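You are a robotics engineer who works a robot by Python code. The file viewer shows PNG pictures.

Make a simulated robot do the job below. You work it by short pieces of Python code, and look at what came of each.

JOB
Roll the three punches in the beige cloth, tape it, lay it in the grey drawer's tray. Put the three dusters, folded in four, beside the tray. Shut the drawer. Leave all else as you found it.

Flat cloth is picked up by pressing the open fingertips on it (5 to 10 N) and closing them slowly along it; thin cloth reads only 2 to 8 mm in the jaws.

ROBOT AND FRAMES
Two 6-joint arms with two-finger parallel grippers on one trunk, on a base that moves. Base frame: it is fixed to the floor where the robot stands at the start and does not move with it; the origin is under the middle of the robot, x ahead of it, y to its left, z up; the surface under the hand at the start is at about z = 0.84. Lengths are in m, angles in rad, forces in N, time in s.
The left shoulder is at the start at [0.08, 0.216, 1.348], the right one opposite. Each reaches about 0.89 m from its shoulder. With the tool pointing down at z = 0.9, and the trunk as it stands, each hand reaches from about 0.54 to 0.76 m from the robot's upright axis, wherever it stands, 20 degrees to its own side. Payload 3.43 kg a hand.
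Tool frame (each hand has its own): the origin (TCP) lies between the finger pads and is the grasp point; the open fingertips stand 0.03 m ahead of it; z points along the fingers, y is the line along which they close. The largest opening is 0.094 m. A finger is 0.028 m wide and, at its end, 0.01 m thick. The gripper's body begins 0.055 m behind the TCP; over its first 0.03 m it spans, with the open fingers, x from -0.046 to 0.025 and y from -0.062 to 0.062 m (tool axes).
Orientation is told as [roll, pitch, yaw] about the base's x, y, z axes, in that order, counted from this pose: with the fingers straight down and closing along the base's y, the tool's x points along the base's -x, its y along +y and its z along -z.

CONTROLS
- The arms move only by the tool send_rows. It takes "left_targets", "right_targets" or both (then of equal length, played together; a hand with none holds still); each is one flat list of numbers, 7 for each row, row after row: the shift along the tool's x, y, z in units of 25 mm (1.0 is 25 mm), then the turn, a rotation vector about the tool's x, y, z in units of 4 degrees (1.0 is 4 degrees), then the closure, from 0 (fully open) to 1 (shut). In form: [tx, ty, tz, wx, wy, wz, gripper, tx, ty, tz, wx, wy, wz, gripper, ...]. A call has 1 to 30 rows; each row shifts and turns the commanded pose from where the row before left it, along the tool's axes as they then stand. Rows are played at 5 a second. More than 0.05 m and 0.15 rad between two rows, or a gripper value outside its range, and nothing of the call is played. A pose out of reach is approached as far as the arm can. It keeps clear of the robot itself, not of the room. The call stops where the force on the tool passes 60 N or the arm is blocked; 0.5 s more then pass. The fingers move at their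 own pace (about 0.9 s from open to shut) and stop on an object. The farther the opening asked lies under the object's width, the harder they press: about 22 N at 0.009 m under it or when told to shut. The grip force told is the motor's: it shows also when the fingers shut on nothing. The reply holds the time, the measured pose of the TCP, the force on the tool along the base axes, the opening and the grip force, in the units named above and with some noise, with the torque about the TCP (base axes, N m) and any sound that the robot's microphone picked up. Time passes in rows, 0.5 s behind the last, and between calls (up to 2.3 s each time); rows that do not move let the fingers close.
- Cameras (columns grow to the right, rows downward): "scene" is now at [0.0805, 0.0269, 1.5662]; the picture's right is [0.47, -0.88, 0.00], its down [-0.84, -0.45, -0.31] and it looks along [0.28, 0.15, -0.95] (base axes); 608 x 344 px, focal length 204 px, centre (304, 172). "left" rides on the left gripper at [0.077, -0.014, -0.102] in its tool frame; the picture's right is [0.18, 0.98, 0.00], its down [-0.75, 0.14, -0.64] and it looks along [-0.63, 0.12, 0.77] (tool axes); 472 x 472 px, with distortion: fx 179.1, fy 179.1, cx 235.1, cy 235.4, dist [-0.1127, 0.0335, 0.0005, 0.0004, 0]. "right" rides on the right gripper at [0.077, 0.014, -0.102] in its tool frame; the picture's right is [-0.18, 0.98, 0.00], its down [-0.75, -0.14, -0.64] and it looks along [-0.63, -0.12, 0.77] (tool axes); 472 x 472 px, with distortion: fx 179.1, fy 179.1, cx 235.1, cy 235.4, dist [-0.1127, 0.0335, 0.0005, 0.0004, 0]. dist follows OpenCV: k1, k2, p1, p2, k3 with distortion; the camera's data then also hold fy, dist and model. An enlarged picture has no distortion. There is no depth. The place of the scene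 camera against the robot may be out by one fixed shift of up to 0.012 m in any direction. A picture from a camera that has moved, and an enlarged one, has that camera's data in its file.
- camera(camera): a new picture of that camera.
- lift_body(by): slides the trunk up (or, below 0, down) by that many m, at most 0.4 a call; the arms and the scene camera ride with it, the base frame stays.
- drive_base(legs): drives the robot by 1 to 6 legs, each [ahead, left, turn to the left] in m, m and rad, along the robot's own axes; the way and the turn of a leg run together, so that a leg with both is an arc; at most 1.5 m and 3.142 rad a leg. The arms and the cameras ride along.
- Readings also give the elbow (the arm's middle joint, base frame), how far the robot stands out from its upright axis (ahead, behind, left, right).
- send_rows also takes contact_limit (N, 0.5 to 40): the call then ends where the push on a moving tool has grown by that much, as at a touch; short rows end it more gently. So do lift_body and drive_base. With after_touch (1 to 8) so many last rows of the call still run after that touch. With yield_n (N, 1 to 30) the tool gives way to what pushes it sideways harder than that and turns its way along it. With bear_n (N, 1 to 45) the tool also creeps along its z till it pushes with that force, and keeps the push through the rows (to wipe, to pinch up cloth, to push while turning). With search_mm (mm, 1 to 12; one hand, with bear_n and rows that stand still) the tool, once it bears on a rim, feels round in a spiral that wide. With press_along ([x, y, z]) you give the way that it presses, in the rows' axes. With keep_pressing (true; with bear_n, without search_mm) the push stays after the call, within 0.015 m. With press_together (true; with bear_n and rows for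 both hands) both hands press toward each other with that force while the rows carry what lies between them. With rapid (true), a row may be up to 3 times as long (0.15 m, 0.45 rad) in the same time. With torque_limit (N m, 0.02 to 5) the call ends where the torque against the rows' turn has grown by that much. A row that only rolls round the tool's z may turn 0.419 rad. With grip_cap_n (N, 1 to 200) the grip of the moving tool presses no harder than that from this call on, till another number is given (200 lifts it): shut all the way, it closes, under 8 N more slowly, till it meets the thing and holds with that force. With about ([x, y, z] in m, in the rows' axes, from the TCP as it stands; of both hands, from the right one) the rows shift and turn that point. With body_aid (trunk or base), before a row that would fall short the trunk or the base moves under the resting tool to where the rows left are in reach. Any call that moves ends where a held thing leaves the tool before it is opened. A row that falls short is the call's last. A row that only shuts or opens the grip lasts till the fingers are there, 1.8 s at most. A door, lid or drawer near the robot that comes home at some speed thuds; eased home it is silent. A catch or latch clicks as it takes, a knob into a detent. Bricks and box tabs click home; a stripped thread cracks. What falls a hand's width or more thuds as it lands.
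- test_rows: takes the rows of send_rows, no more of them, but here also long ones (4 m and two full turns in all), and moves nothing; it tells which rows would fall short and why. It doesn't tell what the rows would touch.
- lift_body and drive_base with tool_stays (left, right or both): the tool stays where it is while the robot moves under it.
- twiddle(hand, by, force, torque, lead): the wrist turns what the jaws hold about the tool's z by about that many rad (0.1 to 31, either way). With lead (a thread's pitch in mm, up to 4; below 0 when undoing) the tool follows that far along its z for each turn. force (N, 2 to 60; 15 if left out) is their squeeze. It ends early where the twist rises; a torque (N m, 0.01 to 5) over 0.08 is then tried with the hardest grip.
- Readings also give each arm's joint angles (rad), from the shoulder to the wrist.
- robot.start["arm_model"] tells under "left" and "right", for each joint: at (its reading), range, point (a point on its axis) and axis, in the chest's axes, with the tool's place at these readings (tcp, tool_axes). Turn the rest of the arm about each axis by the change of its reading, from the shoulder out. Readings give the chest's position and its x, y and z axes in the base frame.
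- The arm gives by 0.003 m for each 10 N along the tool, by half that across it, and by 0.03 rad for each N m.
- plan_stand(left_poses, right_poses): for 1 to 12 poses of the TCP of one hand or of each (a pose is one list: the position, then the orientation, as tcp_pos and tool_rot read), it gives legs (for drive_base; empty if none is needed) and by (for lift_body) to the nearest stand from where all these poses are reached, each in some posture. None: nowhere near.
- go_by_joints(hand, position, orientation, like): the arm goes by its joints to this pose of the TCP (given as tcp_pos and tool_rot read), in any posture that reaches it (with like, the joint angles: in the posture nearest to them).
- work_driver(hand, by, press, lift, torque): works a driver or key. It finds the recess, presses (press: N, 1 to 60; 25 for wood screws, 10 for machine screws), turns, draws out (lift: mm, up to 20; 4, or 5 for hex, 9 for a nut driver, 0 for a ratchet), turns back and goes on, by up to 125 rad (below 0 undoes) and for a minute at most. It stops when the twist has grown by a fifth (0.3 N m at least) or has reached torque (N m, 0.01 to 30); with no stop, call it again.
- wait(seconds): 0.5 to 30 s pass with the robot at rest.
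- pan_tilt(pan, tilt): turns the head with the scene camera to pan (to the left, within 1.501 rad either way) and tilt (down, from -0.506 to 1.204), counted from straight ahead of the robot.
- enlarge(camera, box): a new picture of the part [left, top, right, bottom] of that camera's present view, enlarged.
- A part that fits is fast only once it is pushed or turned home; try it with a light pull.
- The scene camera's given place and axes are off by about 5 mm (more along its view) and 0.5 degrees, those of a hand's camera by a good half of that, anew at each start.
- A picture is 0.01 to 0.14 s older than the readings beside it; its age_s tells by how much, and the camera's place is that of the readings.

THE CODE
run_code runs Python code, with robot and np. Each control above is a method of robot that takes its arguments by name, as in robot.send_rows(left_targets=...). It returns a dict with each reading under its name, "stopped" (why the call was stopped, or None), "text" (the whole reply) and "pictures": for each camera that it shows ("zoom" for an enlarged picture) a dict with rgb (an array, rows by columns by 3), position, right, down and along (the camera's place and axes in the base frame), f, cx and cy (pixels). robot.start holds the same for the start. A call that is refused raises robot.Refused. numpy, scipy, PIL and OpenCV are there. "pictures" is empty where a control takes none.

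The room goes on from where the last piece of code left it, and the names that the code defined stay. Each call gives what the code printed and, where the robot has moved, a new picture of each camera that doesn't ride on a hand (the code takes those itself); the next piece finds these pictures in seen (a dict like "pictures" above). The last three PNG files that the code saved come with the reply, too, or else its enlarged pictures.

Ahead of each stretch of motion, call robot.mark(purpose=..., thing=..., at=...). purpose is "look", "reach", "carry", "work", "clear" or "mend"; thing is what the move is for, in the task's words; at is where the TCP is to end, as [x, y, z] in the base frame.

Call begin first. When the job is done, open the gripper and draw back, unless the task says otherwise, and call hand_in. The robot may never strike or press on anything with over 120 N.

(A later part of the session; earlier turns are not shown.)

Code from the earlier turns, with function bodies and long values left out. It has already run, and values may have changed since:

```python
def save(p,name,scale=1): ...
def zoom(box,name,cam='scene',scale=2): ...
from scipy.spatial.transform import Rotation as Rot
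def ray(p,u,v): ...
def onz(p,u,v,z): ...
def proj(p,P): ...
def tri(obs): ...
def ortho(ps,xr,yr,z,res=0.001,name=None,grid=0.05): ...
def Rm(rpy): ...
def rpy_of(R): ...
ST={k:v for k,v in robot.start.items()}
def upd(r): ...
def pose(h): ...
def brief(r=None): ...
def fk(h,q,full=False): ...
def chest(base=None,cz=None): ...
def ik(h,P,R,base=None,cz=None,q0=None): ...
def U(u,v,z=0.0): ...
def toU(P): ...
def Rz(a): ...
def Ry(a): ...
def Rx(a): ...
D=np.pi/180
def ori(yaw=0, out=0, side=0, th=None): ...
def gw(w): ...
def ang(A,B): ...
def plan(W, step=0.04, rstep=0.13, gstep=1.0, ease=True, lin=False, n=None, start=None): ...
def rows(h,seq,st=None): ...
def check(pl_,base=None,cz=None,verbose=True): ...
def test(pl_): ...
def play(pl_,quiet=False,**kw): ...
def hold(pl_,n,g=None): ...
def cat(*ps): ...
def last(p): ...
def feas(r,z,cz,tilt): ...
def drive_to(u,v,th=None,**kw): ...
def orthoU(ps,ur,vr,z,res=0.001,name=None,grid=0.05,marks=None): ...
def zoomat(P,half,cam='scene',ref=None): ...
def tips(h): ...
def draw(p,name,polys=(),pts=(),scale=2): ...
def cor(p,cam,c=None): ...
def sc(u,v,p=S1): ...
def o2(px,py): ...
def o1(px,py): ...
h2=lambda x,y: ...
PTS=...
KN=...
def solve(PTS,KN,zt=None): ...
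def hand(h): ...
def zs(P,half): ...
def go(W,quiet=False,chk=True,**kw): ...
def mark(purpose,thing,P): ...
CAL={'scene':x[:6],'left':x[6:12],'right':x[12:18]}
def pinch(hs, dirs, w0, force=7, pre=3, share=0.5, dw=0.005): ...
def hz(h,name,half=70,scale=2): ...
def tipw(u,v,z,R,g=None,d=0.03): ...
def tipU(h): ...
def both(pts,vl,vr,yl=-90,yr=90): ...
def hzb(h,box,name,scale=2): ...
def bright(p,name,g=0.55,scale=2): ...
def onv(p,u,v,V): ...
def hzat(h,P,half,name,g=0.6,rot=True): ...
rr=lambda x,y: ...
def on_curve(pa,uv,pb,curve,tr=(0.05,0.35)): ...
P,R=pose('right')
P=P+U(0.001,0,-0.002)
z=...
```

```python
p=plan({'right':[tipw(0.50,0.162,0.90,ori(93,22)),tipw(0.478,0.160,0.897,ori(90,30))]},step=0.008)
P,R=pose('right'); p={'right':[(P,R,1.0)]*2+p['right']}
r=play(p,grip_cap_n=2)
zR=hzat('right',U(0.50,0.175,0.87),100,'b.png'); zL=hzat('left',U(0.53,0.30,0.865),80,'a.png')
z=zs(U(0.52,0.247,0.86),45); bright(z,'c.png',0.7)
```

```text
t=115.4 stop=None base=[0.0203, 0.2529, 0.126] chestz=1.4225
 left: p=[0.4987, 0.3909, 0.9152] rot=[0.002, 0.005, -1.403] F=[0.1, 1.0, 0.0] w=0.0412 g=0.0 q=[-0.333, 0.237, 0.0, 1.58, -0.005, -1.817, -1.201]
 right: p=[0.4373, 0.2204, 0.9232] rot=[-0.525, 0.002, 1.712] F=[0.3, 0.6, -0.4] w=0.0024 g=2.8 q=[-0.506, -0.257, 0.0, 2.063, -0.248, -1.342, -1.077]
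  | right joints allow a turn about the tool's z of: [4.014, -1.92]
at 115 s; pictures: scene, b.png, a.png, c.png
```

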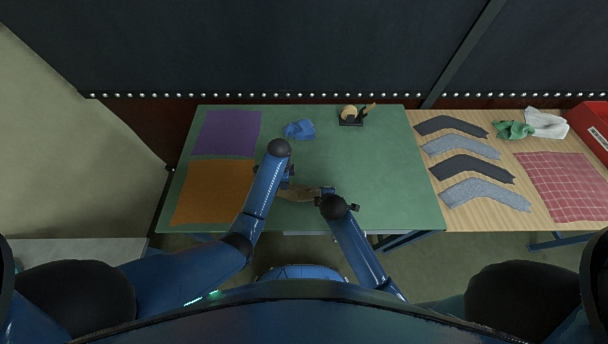

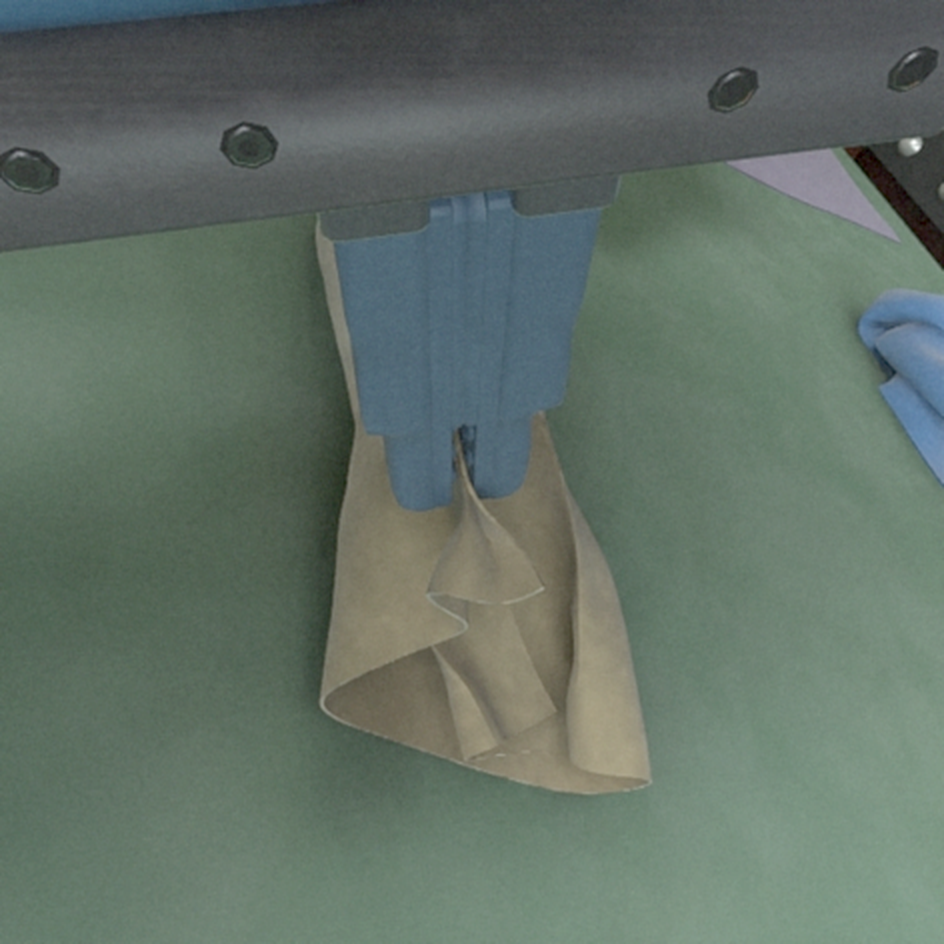

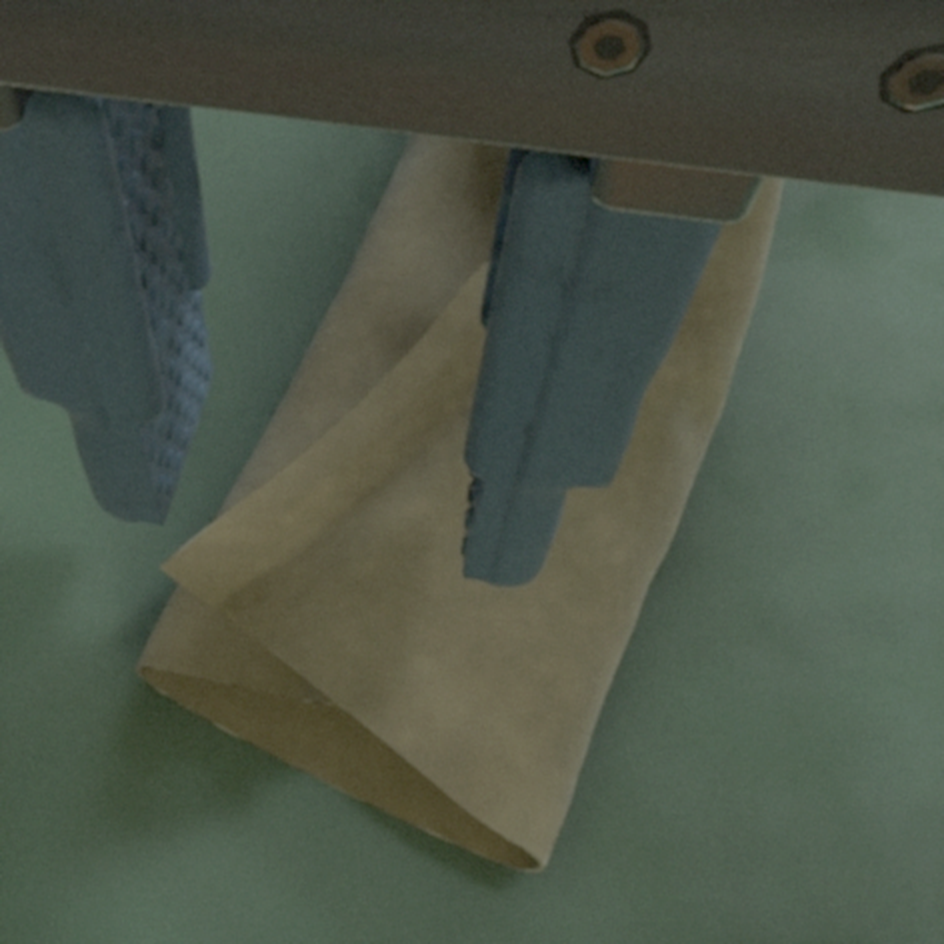

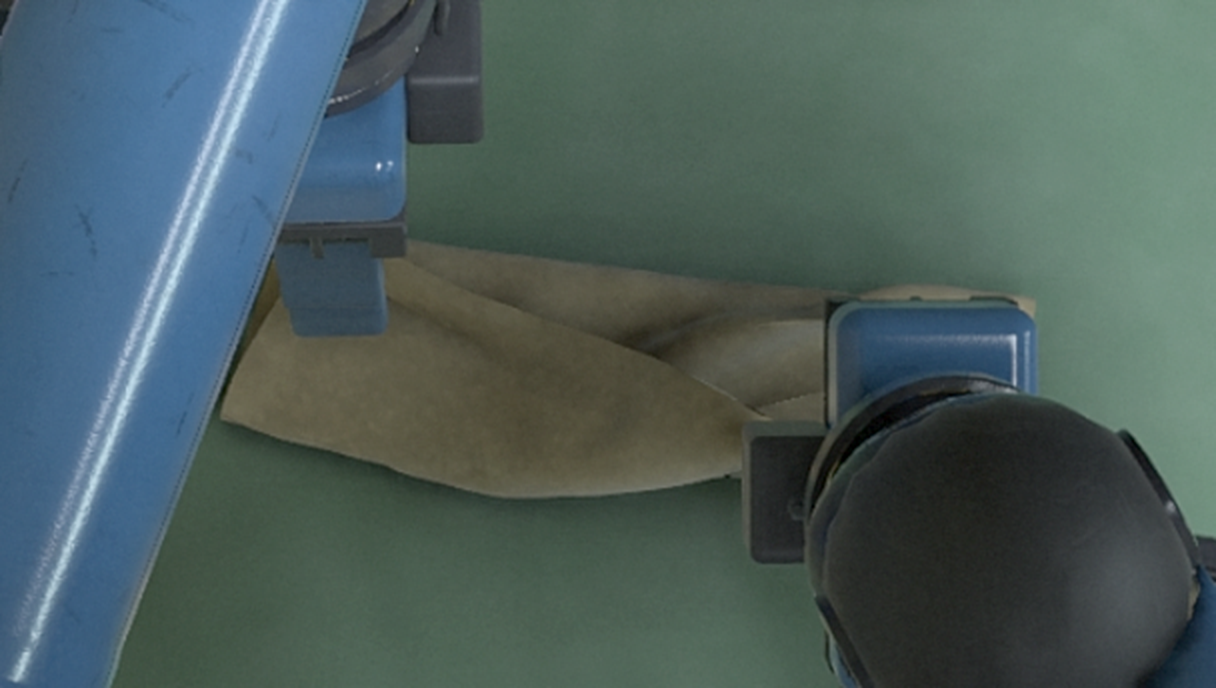

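```python
draw(z,'c.png',list(tips('left'))+list(tips('right')))
draw(zL,'a.png',list(tips('left'))); draw(zR,'b.png',list(tips('right')))
cl=[(350,235),(408,262),(500,302),(600,337),(680,365),(760,412)]
for a in((162,568),(230,505),(300,445),(400,358),(485,263)): print('L',on_curve(zL,rr(*a),z,cl))
```

```text
L (array([0.5821, 0.32  , 0.8352]), np.float64(11.38))
L (array([0.6026, 0.2393, 0.7091]), np.float64(8.15))
L (array([0.583 , 0.2161, 0.7182]), np.float64(0.84))
L (array([0.5466, 0.2526, 0.8256]), np.float64(0.05))
L (array([0.5303, 0.193 , 0.7995]), np.float64(0.02))
at 115 s; pictures: c.png, a.png, b.png
```

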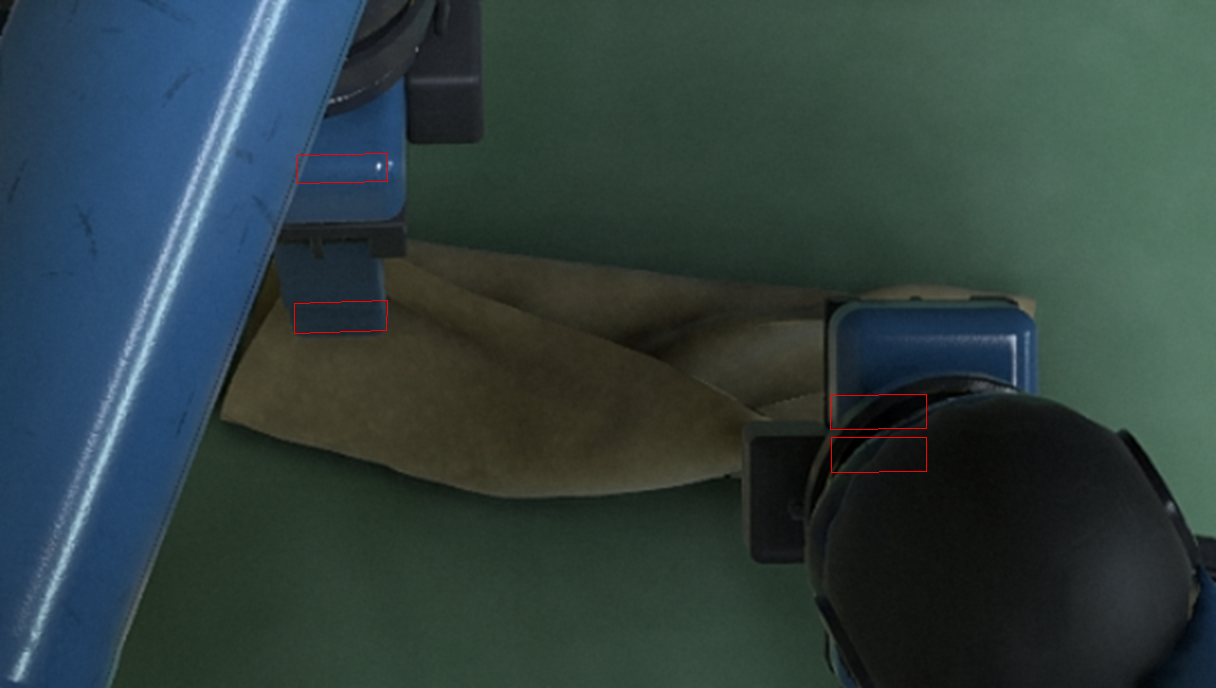

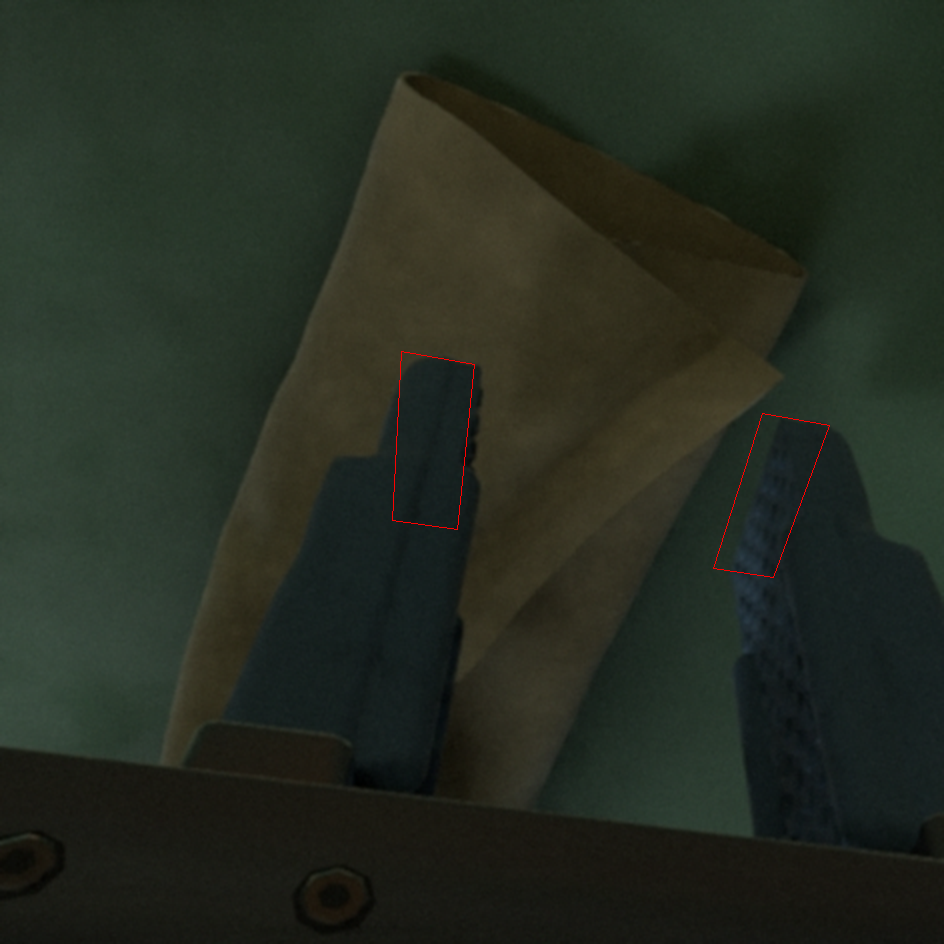

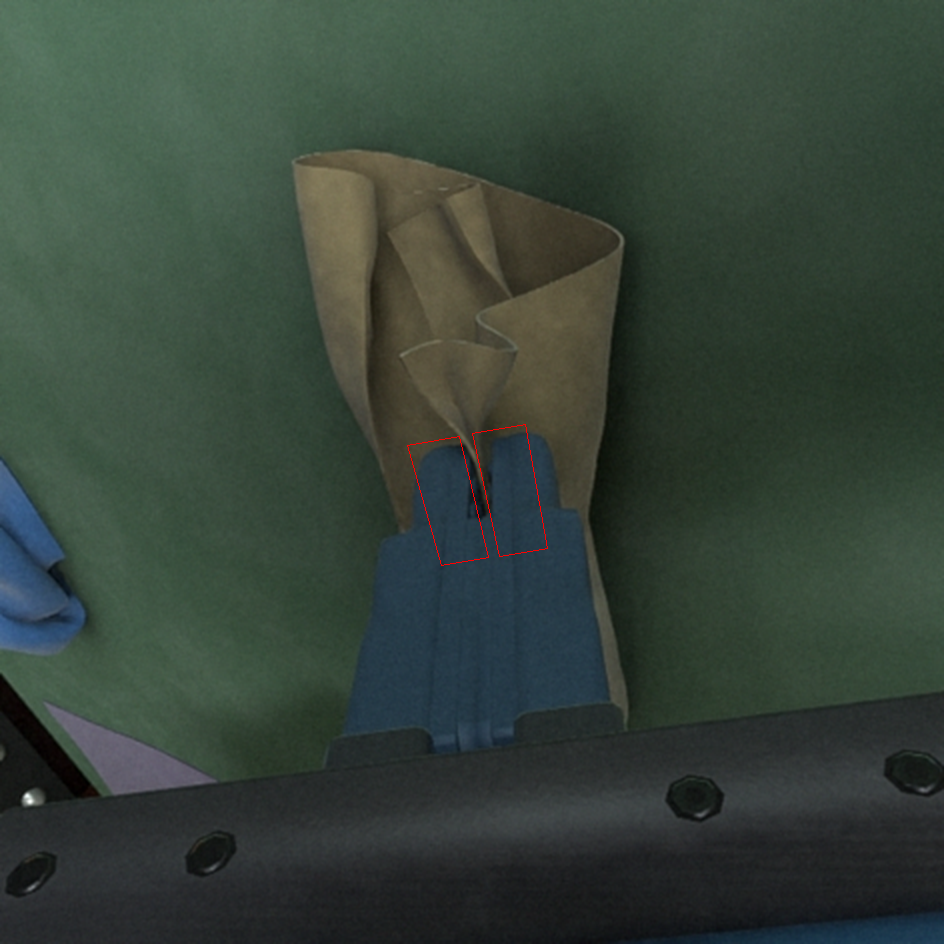

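```python
def uncor(p,cam):
    c=CAL[cam]; M2=np.array([p['right'],p['down'],p['along']],float).T; M=M2@Rot.from_rotvec(c[3:]).as_matrix().T
    q=dict(p); q['position']=np.array(p['position'])-M@c[:3]; q['right'],q['down'],q['along']=M.T; return q
zL0=uncor(zL,'left'); zR0=uncor(zR,'right'); z0_=uncor(z,'scene'); Tl=tips('left'); Tr=tips('right')
KN2=[('left',zL0,h2(481,366),Tl[0][1]),('left',zL0,h2(781,421),Tl[1][1]),('left',zL0,h2(733,572),Tl[1][0]),
     ('right',zR0,h2(480.5,440.5),(Tr[0][1]+Tr[1][1])/2),('scene',z0_,h2(293,336),Tl[0][2]),('scene',z0_,h2(386,333),Tl[0][3])]
for k in KN2: print(k[0],np.round(proj(k[1],k[3])[0]*2,1),np.array(k[2])*2)
x=solve(PTS,KN[:3]+KN2*4,0.8398); CAL={'scene':x[:6],'left':x[6:12],'right':x[12:18]}
zL=cor(zL0,'left'); z=cor(z0_,'scene')
r=go({'left':[tipw(0.548,0.308,0.889,ori(-116),gw(0.05))]},step=0.02,quiet=True)
zL2=hzat('left',U(0.55,0.31,0.865),80,'a.png')
```

```text
left [479.2 358.1] [480.5 365.5]
left [762.  407.3] [780.5 420.5]
left [714.  560.4] [732.5 571.5]
right [471.2 443. ] [480. 440.]
scene [328.1 325.3] [292.5 335.5]
scene [419.5 322.4] [385.5 332.5]
[ 6.000e-04 -1.100e-03  1.080e-02  1.200e-03  1.040e-02 -5.000e-03
 -2.100e-03 -2.100e-03  3.100e-03 -1.000e-03  2.300e-03  4.800e-03
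 -2.100e-03  9.000e-04 -3.300e-03 -4.600e-03  5.000e-03  5.000e-03
  8.396e-01] [-0.4  0.8  0.3  0.3 -0.8  0.4  0.6  0.3  1.1  0.   0.4 -0.   1.  -0.3
  0.1 -0.1 -0.3 -0.4 -0.1 -0.3  0.5  0.1  0.9  0.1 -0.  -0.6  0.3 -0.3
 -0.7 -0.3 -0.1  0.3 -0.2  0.1  0.3  0.1  0.2  0.2  0.2  0.1  0.9  0.1
 -0.  -0.6  0.3 -0.3 -0.7 -0.3 -0.1  0.3 -0.2  0.1  0.3  0.1  0.2  0.2
  0.2  0.1  0.9  0.1 -0.  -0.6  0.3 -0.3 -0.7 -0.3 -0.1  0.3 -0.2  0.1
  0.3  0.1  0.2  0.2  0.2  0.1  0.9  0.1 -0.  -0.6  0.3 -0.3 -0.7 -0.3
 -0.1  0.3 -0.2  0.1  0.3  0.1  0.2  0.2  0.2  0.1]
at 117 s; pictures: scene, a.png
```

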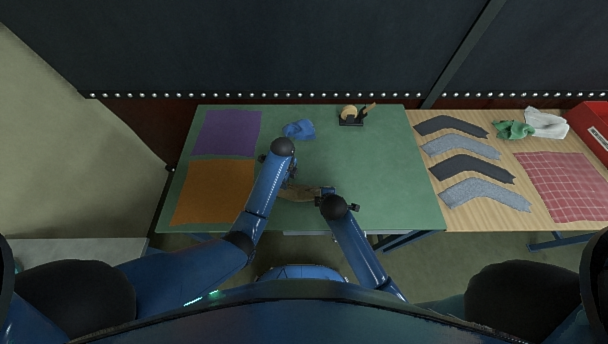

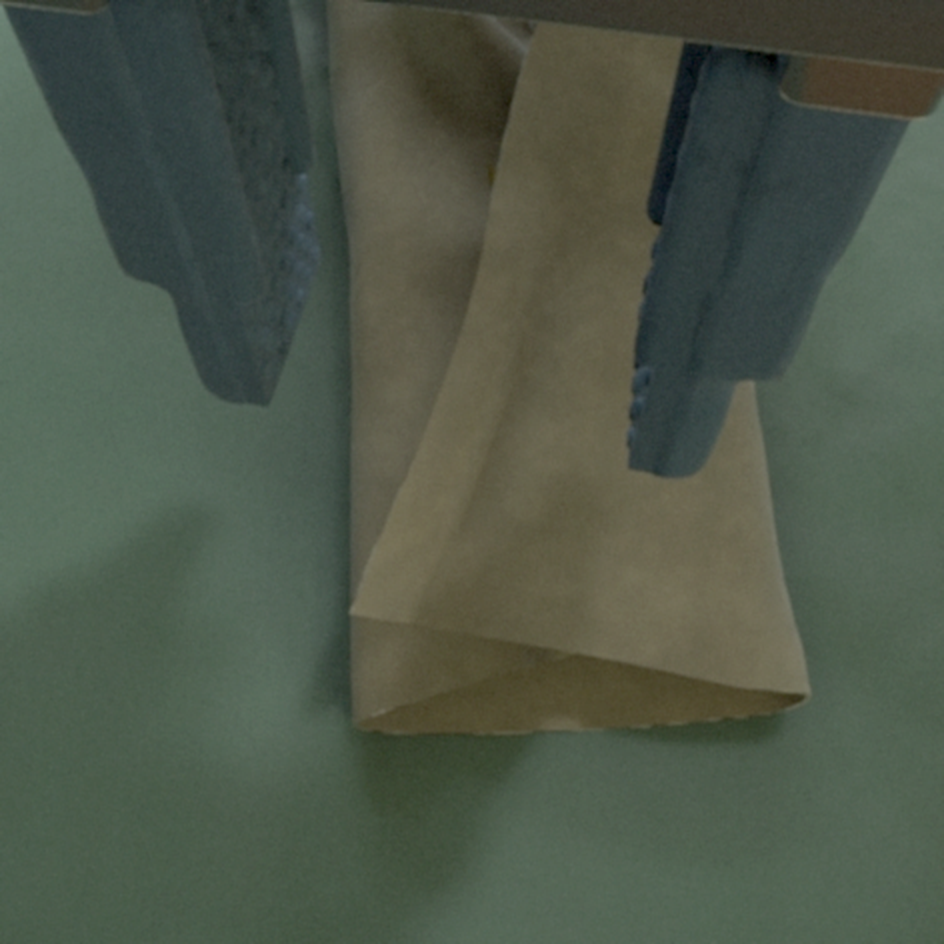

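```python
for nm,a,b in(('corner',(162,568),(351,611)),('far fold',(140,670),(356,727)),('near fold',(542,868),(808,697))):
    X,e=tri([(zL,*rr(*a)),(zL2,*rr(*b))]); print(nm,toU(X).round(4),np.round(e,4))
c2=[(943-x,943-y) for x,y in[(351,611),(400,480),(450,360),(480,250),(495,165),(520,70)]]
for a in((230,505),(300,445),(400,358),(485,263)): print('L',on_curve(zL,rr(*a),zL2,c2))
c3=[(943-x,943-y) for x,y in[(356,727),(352,500),(350,280),(332,100)]]
for a in((180,590),(245,470),(320,330),(390,180)): print('far',on_curve(zL,rr(*a),zL2,c3))
```

```text
corner [0.5725 0.3309 0.8609] [0.0001 0.0001]
far fold [0.5757 0.3421 0.8419] [0.0005 0.0005]
near fold [0.5058 0.3585 0.8464] [0.0001 0.0001]
L (array([0.5639, 0.3191, 0.8645]), np.float64(0.3))
L (array([0.5547, 0.3065, 0.8669]), np.float64(0.37))
L (array([0.541 , 0.2842, 0.8668]), np.float64(0.39))
L (array([0.5285, 0.2585, 0.8683]), np.float64(0.27))
far (array([0.5729, 0.3269, 0.8437]), np.float64(0.55))
far (array([0.568 , 0.3005, 0.8441]), np.float64(0.41))
far (array([0.5609, 0.2648, 0.8463]), np.float64(0.01))
far (array([0.5547, 0.2139, 0.8455]), np.float64(0.19))
at 117 s; pictures: none, as the robot has not moved
```

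```python
mark('mend','beige cloth outer edge',U(0.552,0.316,0.888))
r=go({'left':[tipw(0.5525,0.316,0.872,ori(-121),gw(0.034)),tipw(0.5525,0.316,0.8585,ori(-121),None)]},step=0.008)
zL2=hzat('left',U(0.55,0.31,0.86),60,'a.png')
```

```text
t=118.5 stop=None base=[0.0203, 0.2529, 0.126] chestz=1.4225
 left: p=[0.5047, 0.3877, 0.8887] rot=[-0.004, -0.005, -1.969] F=[0.6, 1.3, 0.4] w=0.0344 g=0.1 q=[-0.333, 0.253, 0.0, 1.475, 0.003, -1.731, -1.765]
 right: p=[0.4371, 0.2203, 0.9231] rot=[-0.524, 0.002, 1.712] F=[0.2, 0.5, -0.2] w=0.0024 g=2.7 q=[-0.506, -0.257, 0.0, 2.063, -0.248, -1.344, -1.079]
  | left joints allow a turn about the tool's z of: [1.222, -4.712]
at 118 s; pictures: scene, a.png
```

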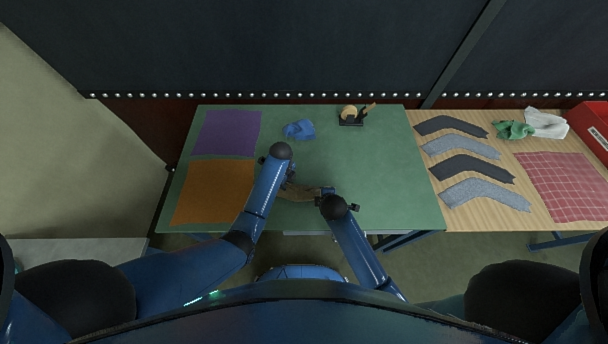

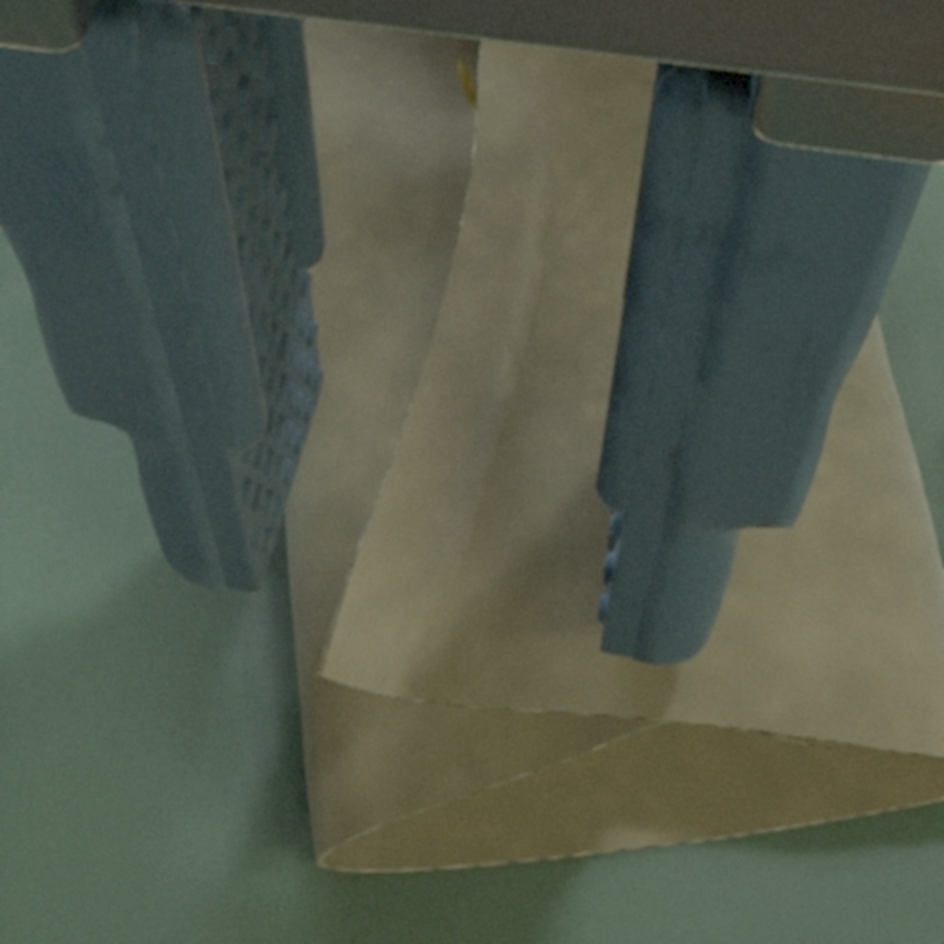

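```python
P,R=pose('left'); P=P-np.array([0,0,0.002])
r=play({'left':[(P,R,gw(w)) for w in(0.027,0.02,0.013,0.0,0.0)]})
zL2=hzat('left',U(0.55,0.31,0.86),60,'a.png')
if ST['left_width']>0.001:
    r=go({'left':[tipw(0.545,0.318,0.875,ori(-116,4)),tipw(0.525,0.322,0.89,ori(-108,14))]},step=0.012)
    zL2=hzat('left',U(0.53,0.31,0.87),90,'b.png')
    z=zs(U(0.52,0.247,0.86),45); bright(z,'c.png',0.7)
```

```text
t=120.3 stop=None base=[0.0203, 0.2529, 0.126] chestz=1.4225
 left: p=[0.5048, 0.3878, 0.8876] rot=[0.002, -0.002, -1.977] F=[0.5, 1.3, 4.4] w=0.0016 g=22.0 q=[-0.335, 0.25, 0.0, 1.475, 0.002, -1.724, -1.773]
 right: p=[0.437, 0.2203, 0.9232] rot=[-0.524, 0.002, 1.712] F=[0.2, 0.5, -0.3] w=0.0024 g=2.1 q=[-0.506, -0.257, 0.0, 2.063, -0.248, -1.344, -1.077]
  | left joints allow a turn about the tool's z of: [1.222, -4.712]
t=122.0 stop=None base=[0.0202, 0.2529, 0.126] chestz=1.4225
 left: p=[0.4701, 0.3886, 0.9183] rot=[0.229, 0.079, -1.742] F=[0.9, 0.8, -0.5] w=0.0016 g=22.0 q=[-0.4, 0.038, 0.0, 1.824, -0.098, -1.641, -1.499]
 right: p=[0.4372, 0.2203, 0.9231] rot=[-0.524, 0.002, 1.712] F=[-0.2, 0.3, 0.2] w=0.0024 g=1.6 q=[-0.506, -0.257, 0.0, 2.063, -0.248, -1.344, -1.079]
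  | left joints allow a turn about the tool's z of: [1.396, -4.363]
at 122 s; pictures: scene, a.png, b.png, c.png
```

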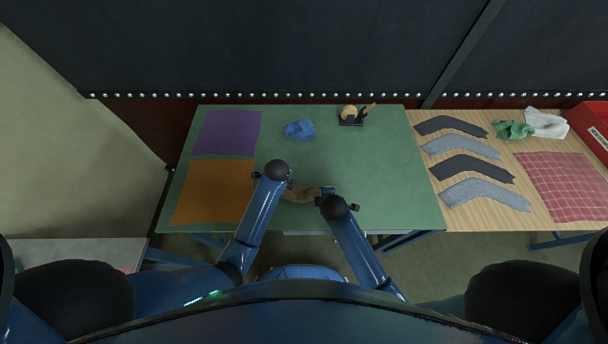

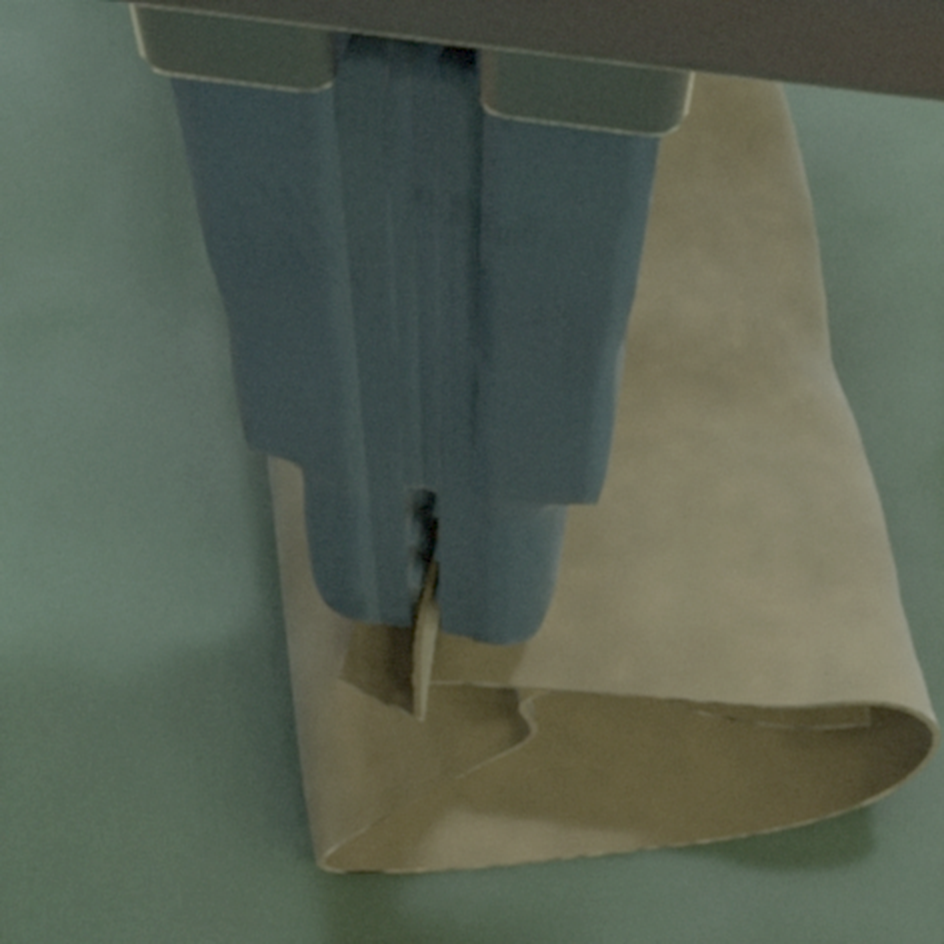

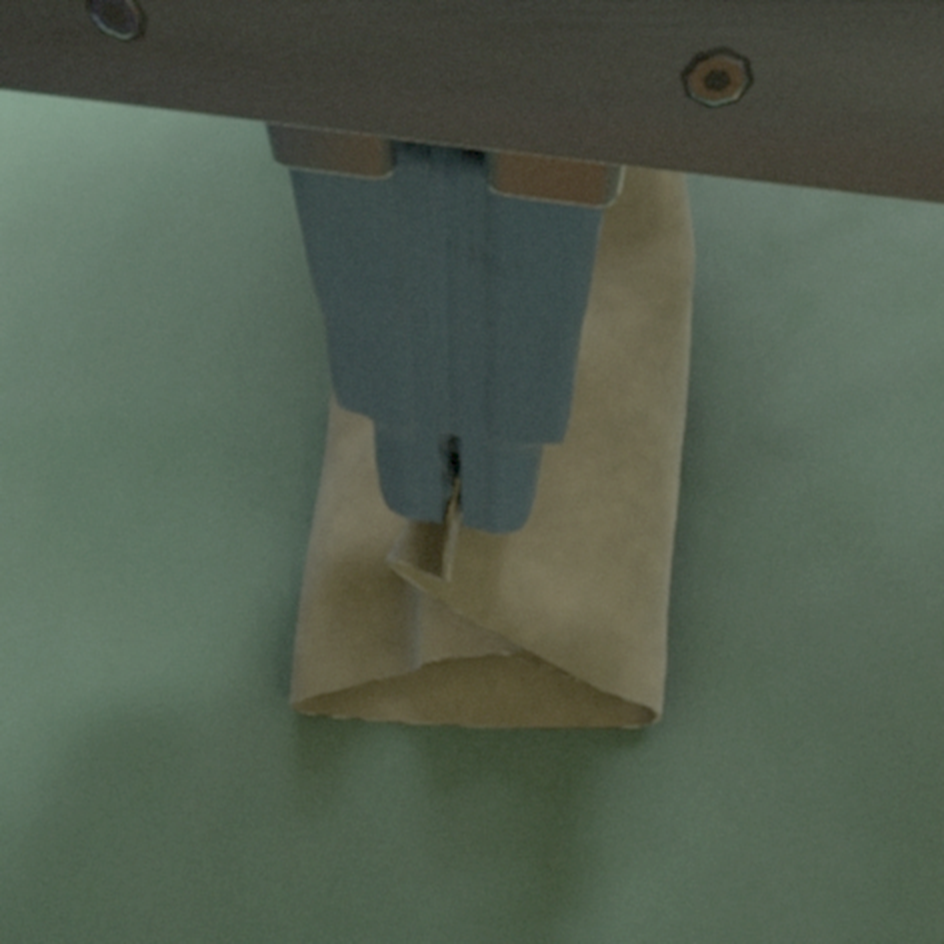

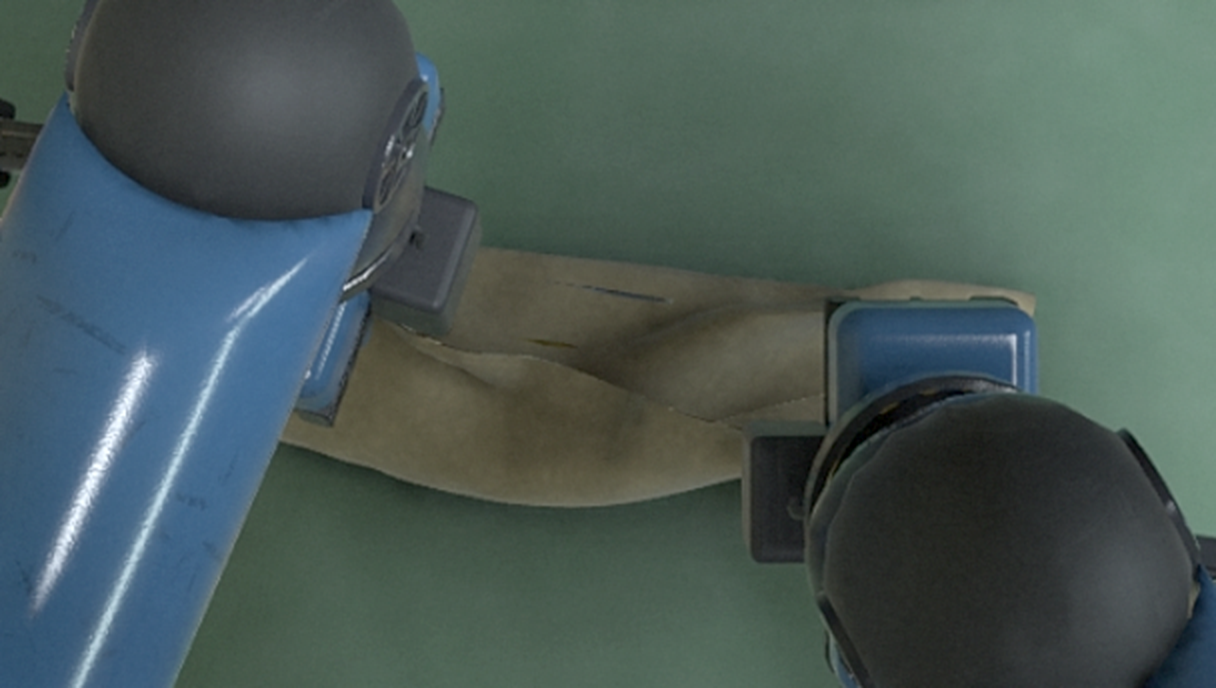

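```python
W={'left':[tipw(0.495,0.337,0.897,ori(-100,26)),tipw(0.455,0.340,0.878,ori(-97,38))],
   'right':[tipw(0.465,0.156,0.892,ori(86,34)),tipw(0.435,0.152,0.876,ori(84,38))]}
p=plan(W,step=0.012); check(p)
mark('mend','beige cloth outer flap',W['left'][-1][0])
r=play(p,grip_cap_n=200)
zR=hzat('right',U(0.50,0.19,0.86),110,'b.png'); zL=hzat('left',U(0.52,0.31,0.86),110,'a.png')
z=zs(U(0.51,0.247,0.86),45); bright(z,'c.png',0.7)
```

```text
left 9 rows; worst 0.0 qmin [-0.6  -0.4   0.    1.87 -0.4  -1.62 -1.48] qmax [-0.4  -0.01  0.    2.07 -0.11 -1.12 -1.  ] elbow zmin 1.059
right 9 rows; worst 0.0 qmin [-0.66 -0.44  0.    2.06 -0.43 -1.33 -1.05] qmax [-0.52 -0.27  0.    2.08 -0.26 -1.11 -0.73] elbow zmin 1.063
t=124.3 stop=None base=[0.0203, 0.2529, 0.126] chestz=1.4225
 left: p=[0.3865, 0.3953, 0.902] rot=[0.66, 0.068, -1.529] F=[3.0, 3.1, -1.0] w=0.0016 g=21.8 q=[-0.609, -0.389, 0.0, 2.046, -0.401, -1.121, -0.998]
 right: p=[0.3923, 0.2076, 0.8993] rot=[-0.661, -0.068, 1.621] F=[-0.3, 1.9, 0.3] w=0.002 g=22.1 q=[-0.646, -0.438, 0.0, 2.07, -0.424, -1.107, -0.733]
  | left joints allow a turn about the tool's z of: [1.92, -4.014]
  | right joints allow a turn about the tool's z of: [3.665, -2.269]
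at 124 s; pictures: scene, b.png, a.png, c.png
```

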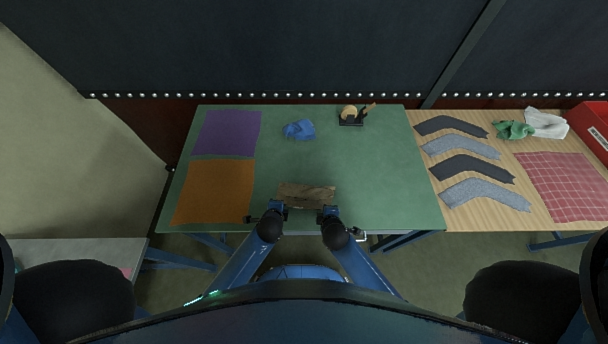

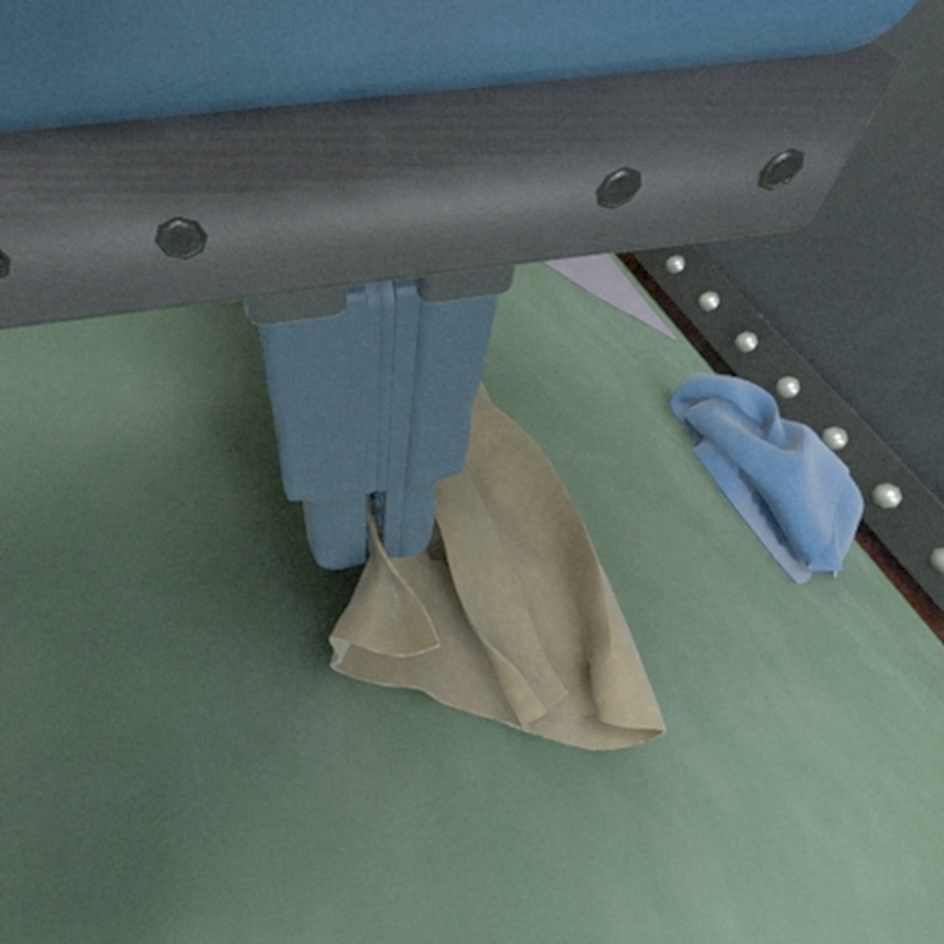

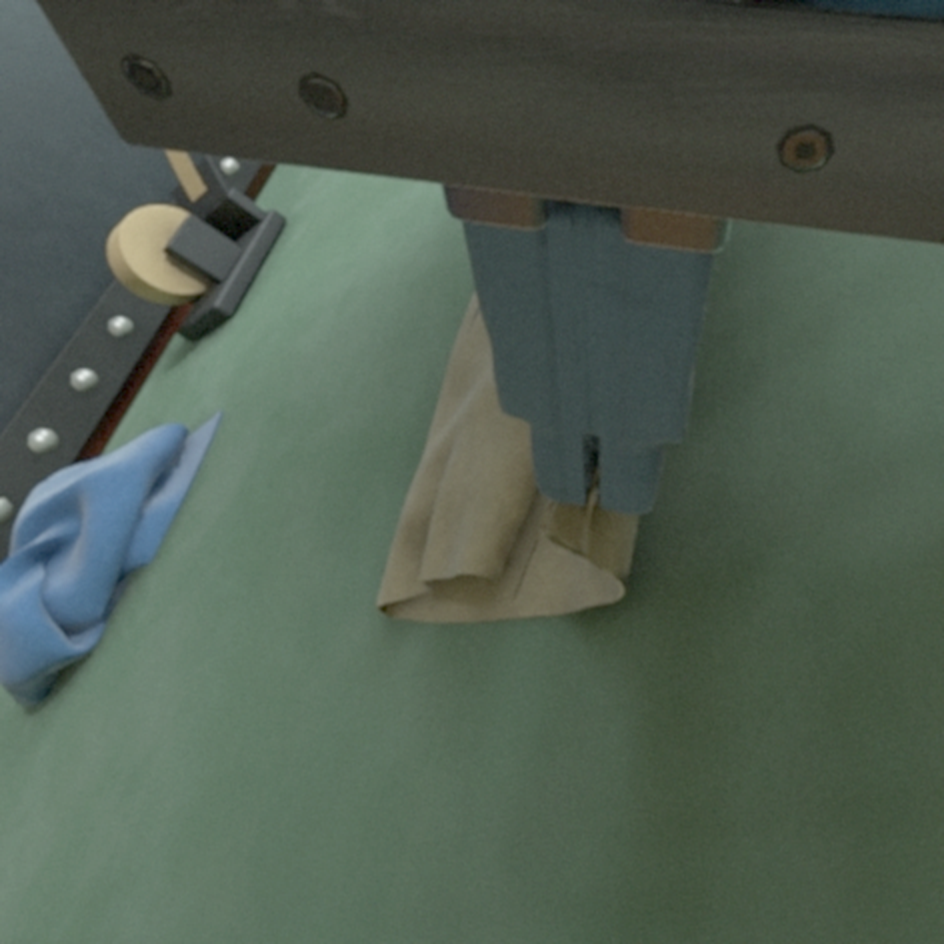

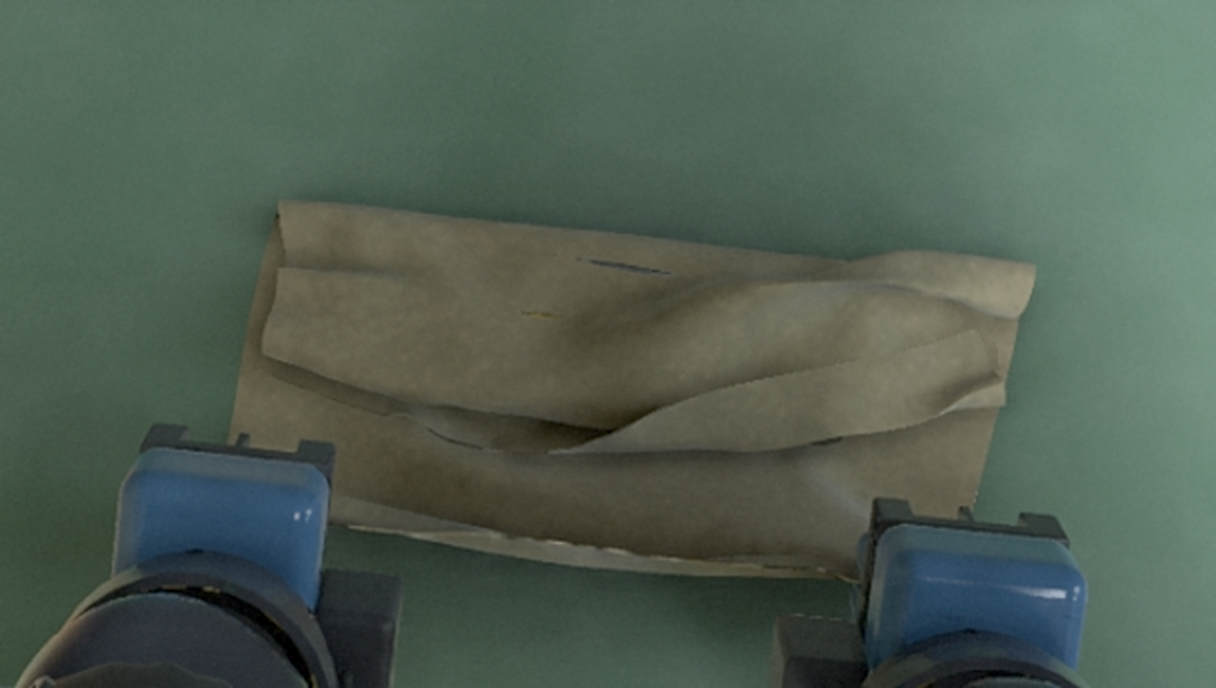

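```python
CA=-12*D; C0=np.array([0.52,0.236])
def cf(a,l): return C0[0]+a*np.cos(CA)-l*np.sin(CA), C0[1]+a*np.sin(CA)+l*np.cos(CA)
def pair(pts,ll=0.103,lr=-0.090,lead=0.011):
    return {'left':[tipw(*cf(a+lead*k,ll),z,ori(-102,t)) for a,z,t,k in pts],'right':[tipw(*cf(a,lr),z,ori(78,t)) for a,z,t,k in pts]}
W=pair([(-0.055,0.905,26,-0.5),(-0.01,0.925,12,0.2),(0.04,0.905,2,0.9),(0.07,0.888,0,1),(0.11,0.886,0,1)])
p=plan(W,step=0.014,rstep=0.08); check(p)
mark('work','beige cloth round the punches',W['right'][-1][0])
r=play(p)
zR=hzat('right',U(0.57,0.15,0.86),110,'b.png'); zL=hzat('left',U(0.60,0.31,0.86),110,'a.png')
z=zs(U(0.57,0.23,0.86),55); bright(z,'c.png',0.7)
```

```text
left 19 rows; worst 0.0 qmin [-0.56 -0.38  0.    1.07 -0.35 -1.81 -1.5 ] qmax [-0.27  0.57  0.    2.1   0.   -1.17 -1.08] elbow zmin 1.059
right 19 rows; worst 0.0 qmin [-0.65 -0.42  0.    1.38 -0.39 -1.86 -1.17] qmax [-0.2   0.37  0.    2.14  0.   -1.17 -0.75] elbow zmin 1.058
t=128.6 stop=None base=[0.0203, 0.2529, 0.126] chestz=1.4225
 left: p=[0.6121, 0.3972, 0.9156] rot=[0.0, 0.002, -1.648] F=[-0.6, -0.9, 0.5] w=0.0016 g=22.0 q=[-0.279, 0.581, 0.0, 1.047, -0.002, -1.628, -1.497]
 right: p=[0.5868, 0.2055, 0.9164] rot=[-0.002, -0.002, 1.494] F=[-3.2, 1.6, 0.3] w=0.002 g=22.4 q=[-0.192, 0.375, 0.0, 1.382, 0.002, -1.754, -1.171]
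  | left joints allow a turn about the tool's z of: [1.396, -4.363]
  | right joints allow a turn about the tool's z of: [4.189, -1.745]
at 129 s; pictures: scene, b.png, a.png, c.png
```

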